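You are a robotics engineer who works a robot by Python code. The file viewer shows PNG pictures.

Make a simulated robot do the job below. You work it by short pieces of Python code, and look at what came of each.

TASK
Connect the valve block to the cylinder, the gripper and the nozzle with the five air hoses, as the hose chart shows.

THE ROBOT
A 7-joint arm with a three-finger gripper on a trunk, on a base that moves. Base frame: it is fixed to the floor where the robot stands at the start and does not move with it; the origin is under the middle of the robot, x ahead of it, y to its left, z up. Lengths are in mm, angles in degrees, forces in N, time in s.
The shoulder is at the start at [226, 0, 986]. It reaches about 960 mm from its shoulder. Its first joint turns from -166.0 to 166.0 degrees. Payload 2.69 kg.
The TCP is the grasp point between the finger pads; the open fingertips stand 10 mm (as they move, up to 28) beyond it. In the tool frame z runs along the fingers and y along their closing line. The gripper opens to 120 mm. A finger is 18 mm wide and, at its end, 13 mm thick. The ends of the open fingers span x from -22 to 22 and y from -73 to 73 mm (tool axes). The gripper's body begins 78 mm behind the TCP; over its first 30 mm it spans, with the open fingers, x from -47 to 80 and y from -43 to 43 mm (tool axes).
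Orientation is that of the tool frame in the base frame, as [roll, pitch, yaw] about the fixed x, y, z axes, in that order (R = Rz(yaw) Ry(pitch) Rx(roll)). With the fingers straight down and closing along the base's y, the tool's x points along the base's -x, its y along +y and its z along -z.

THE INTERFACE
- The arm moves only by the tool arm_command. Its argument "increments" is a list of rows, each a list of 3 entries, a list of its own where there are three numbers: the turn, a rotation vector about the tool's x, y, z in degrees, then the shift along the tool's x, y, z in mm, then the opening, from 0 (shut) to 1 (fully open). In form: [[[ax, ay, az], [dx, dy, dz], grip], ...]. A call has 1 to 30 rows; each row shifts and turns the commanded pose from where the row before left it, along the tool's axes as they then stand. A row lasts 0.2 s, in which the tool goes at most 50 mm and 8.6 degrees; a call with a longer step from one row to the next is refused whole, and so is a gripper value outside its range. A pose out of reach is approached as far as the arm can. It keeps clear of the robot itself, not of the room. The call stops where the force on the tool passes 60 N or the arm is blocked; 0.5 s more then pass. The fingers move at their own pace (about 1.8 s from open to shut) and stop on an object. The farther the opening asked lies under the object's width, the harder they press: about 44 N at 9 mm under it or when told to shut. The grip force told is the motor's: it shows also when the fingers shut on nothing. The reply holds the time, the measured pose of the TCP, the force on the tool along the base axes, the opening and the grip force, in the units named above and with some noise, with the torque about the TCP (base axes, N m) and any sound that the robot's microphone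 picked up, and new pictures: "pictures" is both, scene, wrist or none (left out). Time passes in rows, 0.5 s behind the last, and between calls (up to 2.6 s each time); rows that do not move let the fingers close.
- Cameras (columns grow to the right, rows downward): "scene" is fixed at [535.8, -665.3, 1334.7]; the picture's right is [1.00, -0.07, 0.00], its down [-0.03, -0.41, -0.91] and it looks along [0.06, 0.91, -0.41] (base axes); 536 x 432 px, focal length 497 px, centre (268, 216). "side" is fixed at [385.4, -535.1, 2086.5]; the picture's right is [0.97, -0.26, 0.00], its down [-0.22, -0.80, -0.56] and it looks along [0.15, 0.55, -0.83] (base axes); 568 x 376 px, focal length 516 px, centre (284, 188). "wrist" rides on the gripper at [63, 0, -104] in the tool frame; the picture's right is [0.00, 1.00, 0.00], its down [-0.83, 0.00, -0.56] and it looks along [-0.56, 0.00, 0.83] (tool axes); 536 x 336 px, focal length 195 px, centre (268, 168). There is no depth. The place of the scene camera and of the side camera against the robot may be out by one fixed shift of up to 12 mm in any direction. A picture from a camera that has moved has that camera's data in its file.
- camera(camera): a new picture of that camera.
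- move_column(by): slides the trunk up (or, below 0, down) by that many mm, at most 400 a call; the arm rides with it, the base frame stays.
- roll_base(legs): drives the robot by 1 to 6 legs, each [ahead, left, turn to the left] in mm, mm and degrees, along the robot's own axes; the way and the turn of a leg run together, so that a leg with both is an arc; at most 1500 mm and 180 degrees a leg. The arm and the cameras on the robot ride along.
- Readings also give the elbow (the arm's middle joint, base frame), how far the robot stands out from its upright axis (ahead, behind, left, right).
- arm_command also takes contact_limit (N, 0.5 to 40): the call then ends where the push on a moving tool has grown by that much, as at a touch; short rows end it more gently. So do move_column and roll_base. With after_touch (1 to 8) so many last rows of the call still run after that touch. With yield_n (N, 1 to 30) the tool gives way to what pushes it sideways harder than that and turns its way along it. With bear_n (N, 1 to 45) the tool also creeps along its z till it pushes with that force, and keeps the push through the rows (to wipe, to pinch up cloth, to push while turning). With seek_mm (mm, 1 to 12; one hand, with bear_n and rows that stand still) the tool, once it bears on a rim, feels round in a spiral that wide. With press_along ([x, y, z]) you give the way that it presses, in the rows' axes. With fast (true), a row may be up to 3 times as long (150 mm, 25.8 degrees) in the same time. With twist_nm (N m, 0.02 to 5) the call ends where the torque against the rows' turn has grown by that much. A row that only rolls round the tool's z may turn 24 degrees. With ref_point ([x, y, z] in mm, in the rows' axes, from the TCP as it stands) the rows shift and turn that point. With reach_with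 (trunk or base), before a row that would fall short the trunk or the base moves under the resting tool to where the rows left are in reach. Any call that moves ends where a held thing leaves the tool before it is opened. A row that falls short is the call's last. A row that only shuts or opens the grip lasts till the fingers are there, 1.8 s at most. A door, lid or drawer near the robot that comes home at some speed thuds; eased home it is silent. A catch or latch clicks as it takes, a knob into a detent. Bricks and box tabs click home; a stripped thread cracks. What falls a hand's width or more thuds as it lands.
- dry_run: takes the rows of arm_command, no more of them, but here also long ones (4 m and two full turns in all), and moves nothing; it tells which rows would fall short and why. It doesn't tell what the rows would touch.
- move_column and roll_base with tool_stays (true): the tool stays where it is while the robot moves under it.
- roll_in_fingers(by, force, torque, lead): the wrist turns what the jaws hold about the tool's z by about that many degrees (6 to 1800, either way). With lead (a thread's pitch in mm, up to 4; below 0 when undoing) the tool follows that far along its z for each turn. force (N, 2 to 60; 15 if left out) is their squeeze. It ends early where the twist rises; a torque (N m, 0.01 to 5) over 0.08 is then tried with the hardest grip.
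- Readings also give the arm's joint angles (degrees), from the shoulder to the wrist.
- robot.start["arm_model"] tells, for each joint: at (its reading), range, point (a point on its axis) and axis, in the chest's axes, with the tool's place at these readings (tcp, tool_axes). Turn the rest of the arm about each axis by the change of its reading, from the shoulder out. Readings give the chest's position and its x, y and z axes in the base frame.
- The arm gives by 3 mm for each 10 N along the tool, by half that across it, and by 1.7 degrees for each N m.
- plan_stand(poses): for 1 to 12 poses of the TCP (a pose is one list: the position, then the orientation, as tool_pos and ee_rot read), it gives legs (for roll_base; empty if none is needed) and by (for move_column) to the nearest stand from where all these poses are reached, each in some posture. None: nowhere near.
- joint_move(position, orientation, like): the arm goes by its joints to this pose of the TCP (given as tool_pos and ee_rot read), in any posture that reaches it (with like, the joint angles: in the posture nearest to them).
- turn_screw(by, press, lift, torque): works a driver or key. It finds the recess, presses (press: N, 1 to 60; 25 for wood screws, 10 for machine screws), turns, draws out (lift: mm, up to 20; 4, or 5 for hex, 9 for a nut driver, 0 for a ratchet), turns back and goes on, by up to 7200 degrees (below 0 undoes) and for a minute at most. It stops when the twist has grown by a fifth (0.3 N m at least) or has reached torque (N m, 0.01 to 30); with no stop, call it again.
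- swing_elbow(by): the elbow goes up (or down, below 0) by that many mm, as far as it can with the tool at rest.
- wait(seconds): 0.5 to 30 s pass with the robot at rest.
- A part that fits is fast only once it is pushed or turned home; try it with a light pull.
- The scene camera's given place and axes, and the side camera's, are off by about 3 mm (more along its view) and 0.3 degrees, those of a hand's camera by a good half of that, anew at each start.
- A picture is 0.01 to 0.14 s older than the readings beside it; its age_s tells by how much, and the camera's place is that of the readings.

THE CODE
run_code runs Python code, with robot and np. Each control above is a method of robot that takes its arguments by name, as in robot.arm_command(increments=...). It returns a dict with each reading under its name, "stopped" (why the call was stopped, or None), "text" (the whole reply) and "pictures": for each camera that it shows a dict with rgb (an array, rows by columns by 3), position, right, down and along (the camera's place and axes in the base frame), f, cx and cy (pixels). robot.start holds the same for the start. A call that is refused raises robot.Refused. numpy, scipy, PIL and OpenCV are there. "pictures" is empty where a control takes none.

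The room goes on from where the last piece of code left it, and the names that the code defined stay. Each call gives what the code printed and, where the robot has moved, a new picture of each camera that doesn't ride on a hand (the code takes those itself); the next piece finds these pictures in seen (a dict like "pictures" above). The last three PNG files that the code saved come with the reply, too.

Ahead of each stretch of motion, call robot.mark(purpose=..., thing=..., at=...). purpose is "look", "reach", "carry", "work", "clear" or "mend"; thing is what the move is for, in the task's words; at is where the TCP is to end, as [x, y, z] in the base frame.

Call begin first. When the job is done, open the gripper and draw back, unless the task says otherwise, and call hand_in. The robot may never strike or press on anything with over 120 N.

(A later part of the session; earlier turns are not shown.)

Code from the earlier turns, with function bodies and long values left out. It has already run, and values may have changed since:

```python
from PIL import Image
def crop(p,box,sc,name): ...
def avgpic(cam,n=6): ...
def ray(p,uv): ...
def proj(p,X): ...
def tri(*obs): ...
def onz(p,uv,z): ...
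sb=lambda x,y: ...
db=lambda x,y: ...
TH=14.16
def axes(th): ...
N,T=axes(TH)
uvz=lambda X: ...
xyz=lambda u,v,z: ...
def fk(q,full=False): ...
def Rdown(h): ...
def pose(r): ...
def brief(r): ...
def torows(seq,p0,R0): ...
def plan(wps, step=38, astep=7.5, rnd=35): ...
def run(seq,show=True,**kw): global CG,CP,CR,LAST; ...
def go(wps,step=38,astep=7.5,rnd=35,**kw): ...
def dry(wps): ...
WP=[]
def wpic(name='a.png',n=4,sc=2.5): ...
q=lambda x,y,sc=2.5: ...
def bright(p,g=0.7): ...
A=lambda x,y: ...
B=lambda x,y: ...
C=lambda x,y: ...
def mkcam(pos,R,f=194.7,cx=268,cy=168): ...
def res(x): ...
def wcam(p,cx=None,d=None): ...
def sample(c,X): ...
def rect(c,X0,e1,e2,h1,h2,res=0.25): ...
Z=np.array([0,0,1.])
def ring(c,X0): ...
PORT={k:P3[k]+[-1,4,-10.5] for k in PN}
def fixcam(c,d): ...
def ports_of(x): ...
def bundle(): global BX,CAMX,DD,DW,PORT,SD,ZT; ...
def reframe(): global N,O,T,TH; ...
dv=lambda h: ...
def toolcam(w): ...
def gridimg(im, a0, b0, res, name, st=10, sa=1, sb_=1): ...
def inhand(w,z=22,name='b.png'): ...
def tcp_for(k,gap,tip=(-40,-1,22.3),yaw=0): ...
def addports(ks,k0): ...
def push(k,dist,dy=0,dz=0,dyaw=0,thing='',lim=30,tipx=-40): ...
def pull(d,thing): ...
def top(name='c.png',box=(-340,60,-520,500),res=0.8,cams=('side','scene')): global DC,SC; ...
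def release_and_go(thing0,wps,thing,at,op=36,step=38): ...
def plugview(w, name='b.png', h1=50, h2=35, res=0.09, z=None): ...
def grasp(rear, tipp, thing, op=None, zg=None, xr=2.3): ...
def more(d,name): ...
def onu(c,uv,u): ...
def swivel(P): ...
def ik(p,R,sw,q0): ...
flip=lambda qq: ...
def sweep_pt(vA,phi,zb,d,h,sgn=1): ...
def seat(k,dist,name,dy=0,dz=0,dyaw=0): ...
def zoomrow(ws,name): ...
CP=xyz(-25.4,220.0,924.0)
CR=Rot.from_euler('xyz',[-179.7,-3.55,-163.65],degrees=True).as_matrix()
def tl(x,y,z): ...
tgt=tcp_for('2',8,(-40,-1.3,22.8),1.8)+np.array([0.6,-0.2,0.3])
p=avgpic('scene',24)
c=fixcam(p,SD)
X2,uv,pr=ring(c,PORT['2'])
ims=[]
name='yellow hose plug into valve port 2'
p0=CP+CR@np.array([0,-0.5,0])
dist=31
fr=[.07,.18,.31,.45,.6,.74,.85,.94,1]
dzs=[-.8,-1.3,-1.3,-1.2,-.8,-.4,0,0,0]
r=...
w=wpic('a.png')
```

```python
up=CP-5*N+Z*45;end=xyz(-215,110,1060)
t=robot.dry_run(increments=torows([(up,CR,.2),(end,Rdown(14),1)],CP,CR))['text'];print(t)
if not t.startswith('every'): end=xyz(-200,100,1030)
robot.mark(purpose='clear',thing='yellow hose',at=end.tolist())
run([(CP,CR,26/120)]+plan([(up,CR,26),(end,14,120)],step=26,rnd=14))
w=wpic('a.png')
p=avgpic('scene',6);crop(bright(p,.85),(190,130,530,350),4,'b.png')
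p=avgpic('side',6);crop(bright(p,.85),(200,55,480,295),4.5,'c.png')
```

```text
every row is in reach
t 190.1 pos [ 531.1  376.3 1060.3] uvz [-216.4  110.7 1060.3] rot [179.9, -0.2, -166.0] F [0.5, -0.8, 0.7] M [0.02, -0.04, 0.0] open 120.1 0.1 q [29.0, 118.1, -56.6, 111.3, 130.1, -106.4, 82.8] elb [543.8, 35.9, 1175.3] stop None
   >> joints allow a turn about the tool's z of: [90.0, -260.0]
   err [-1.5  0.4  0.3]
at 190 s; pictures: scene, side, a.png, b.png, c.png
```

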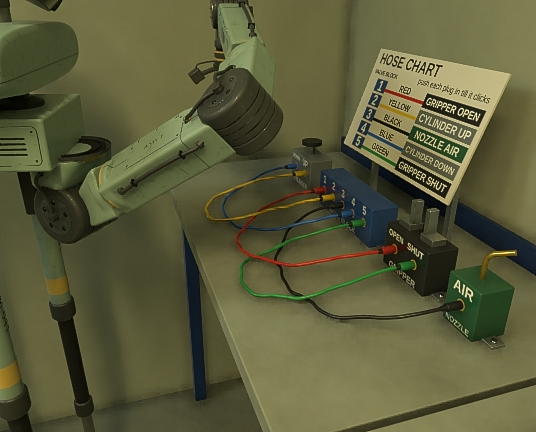

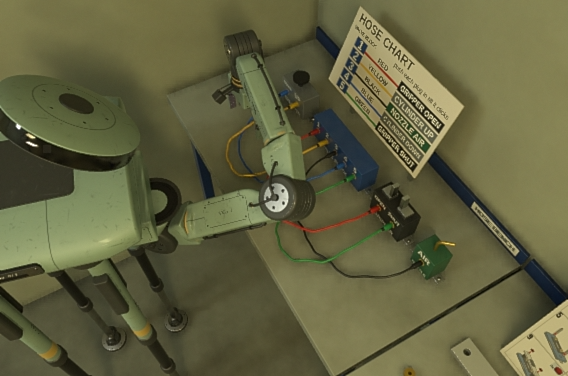

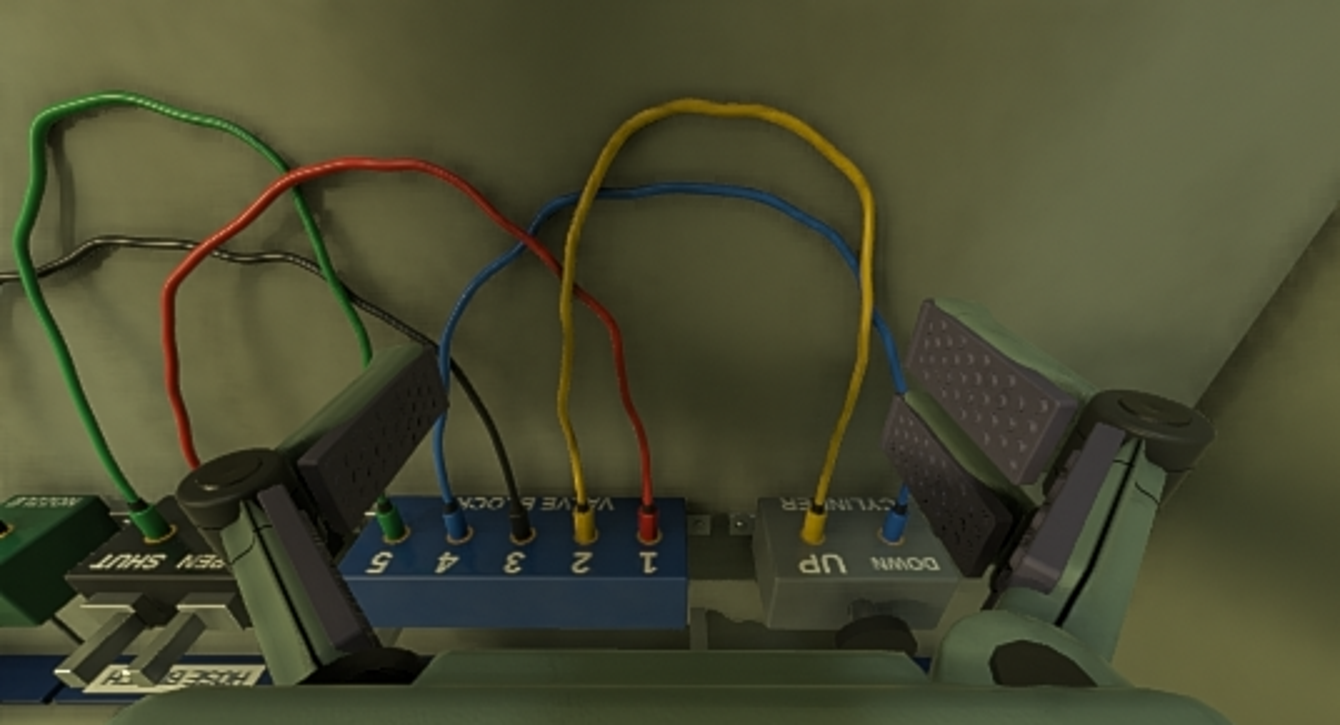

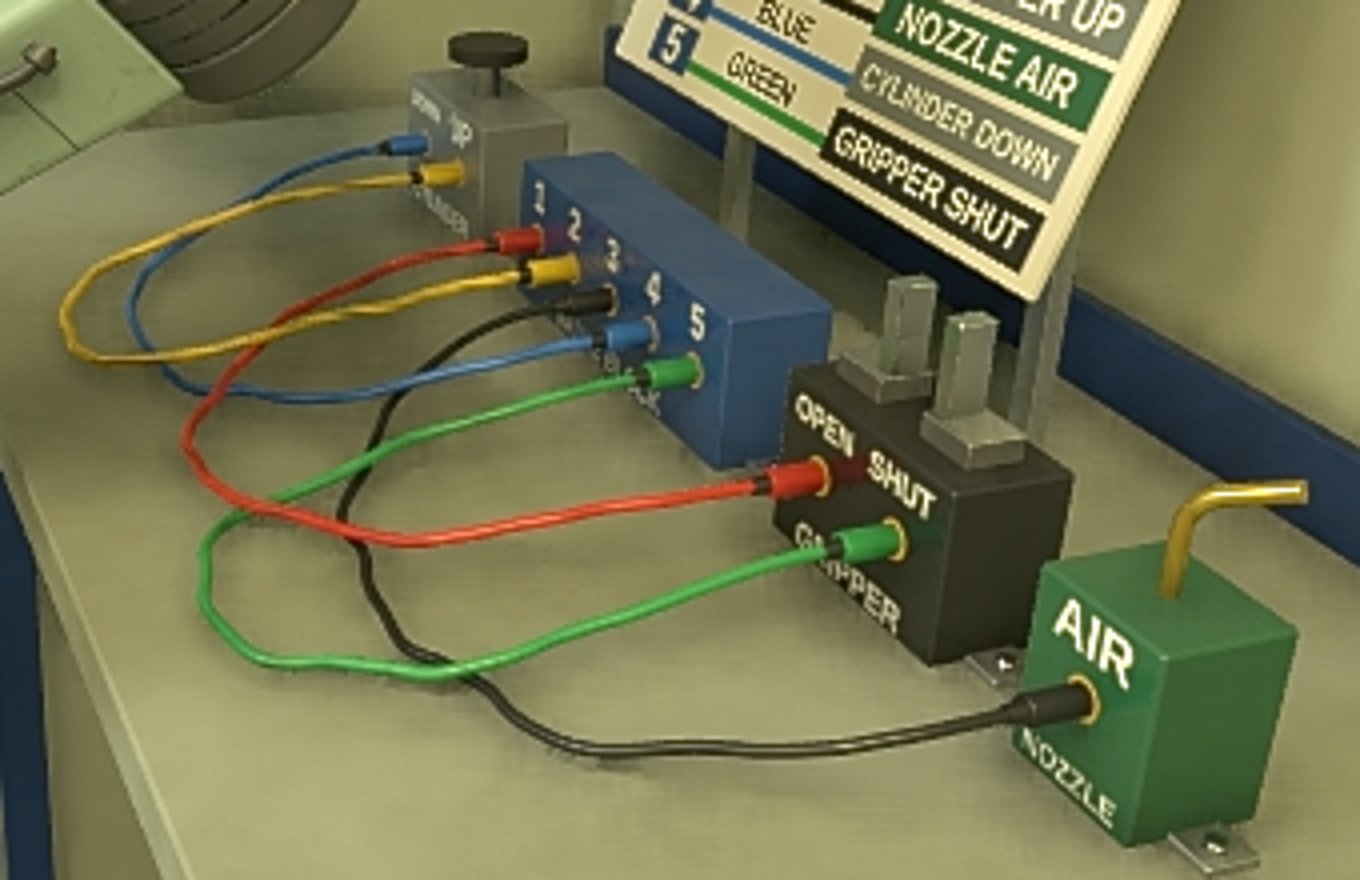

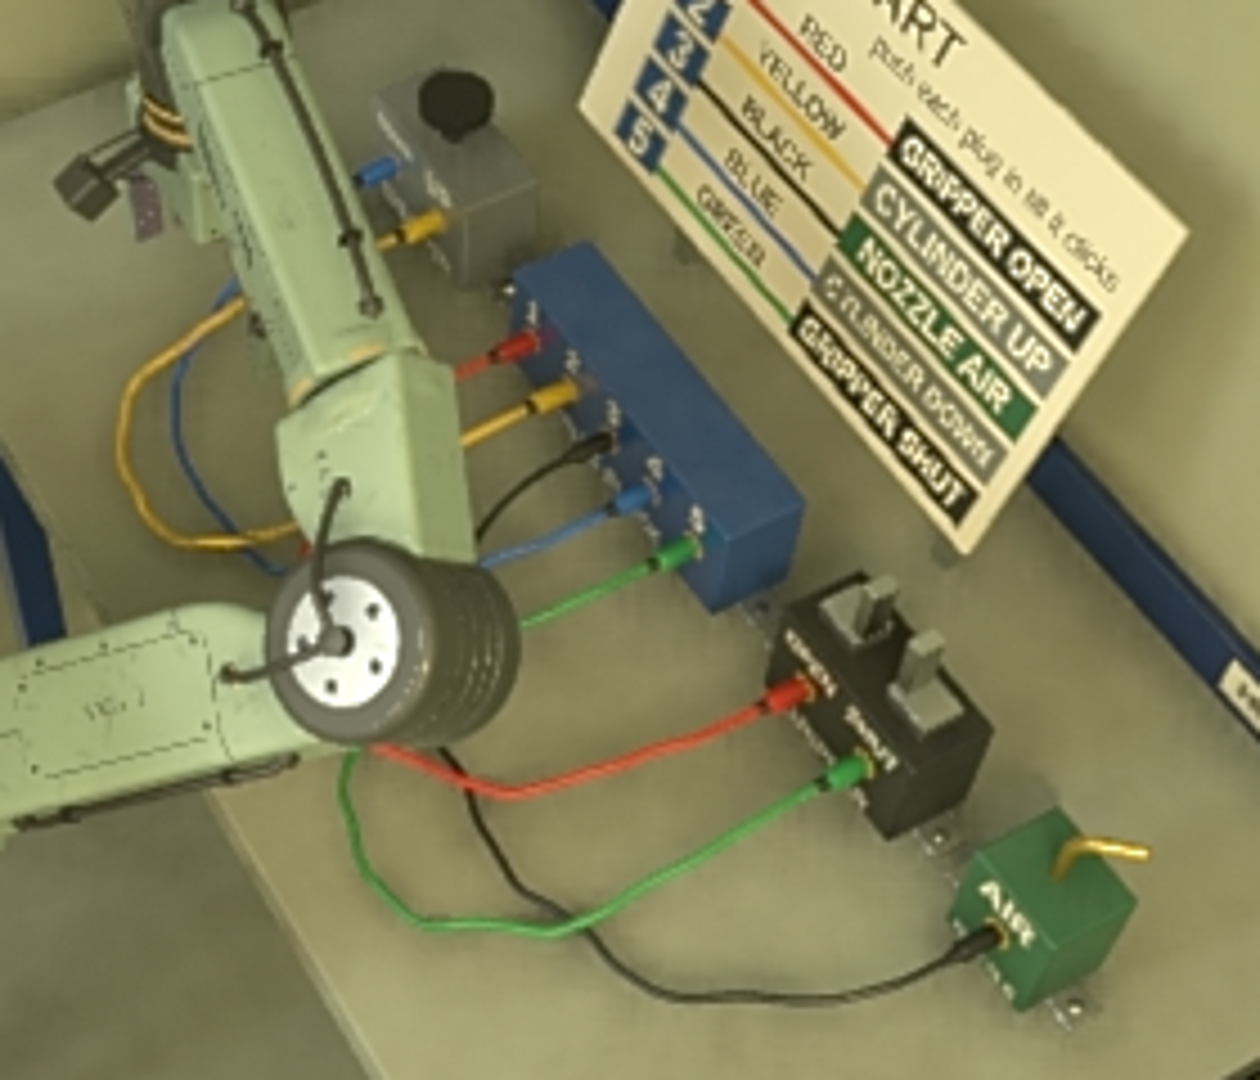

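Request:
hand_in()

```text
Handed in.
```

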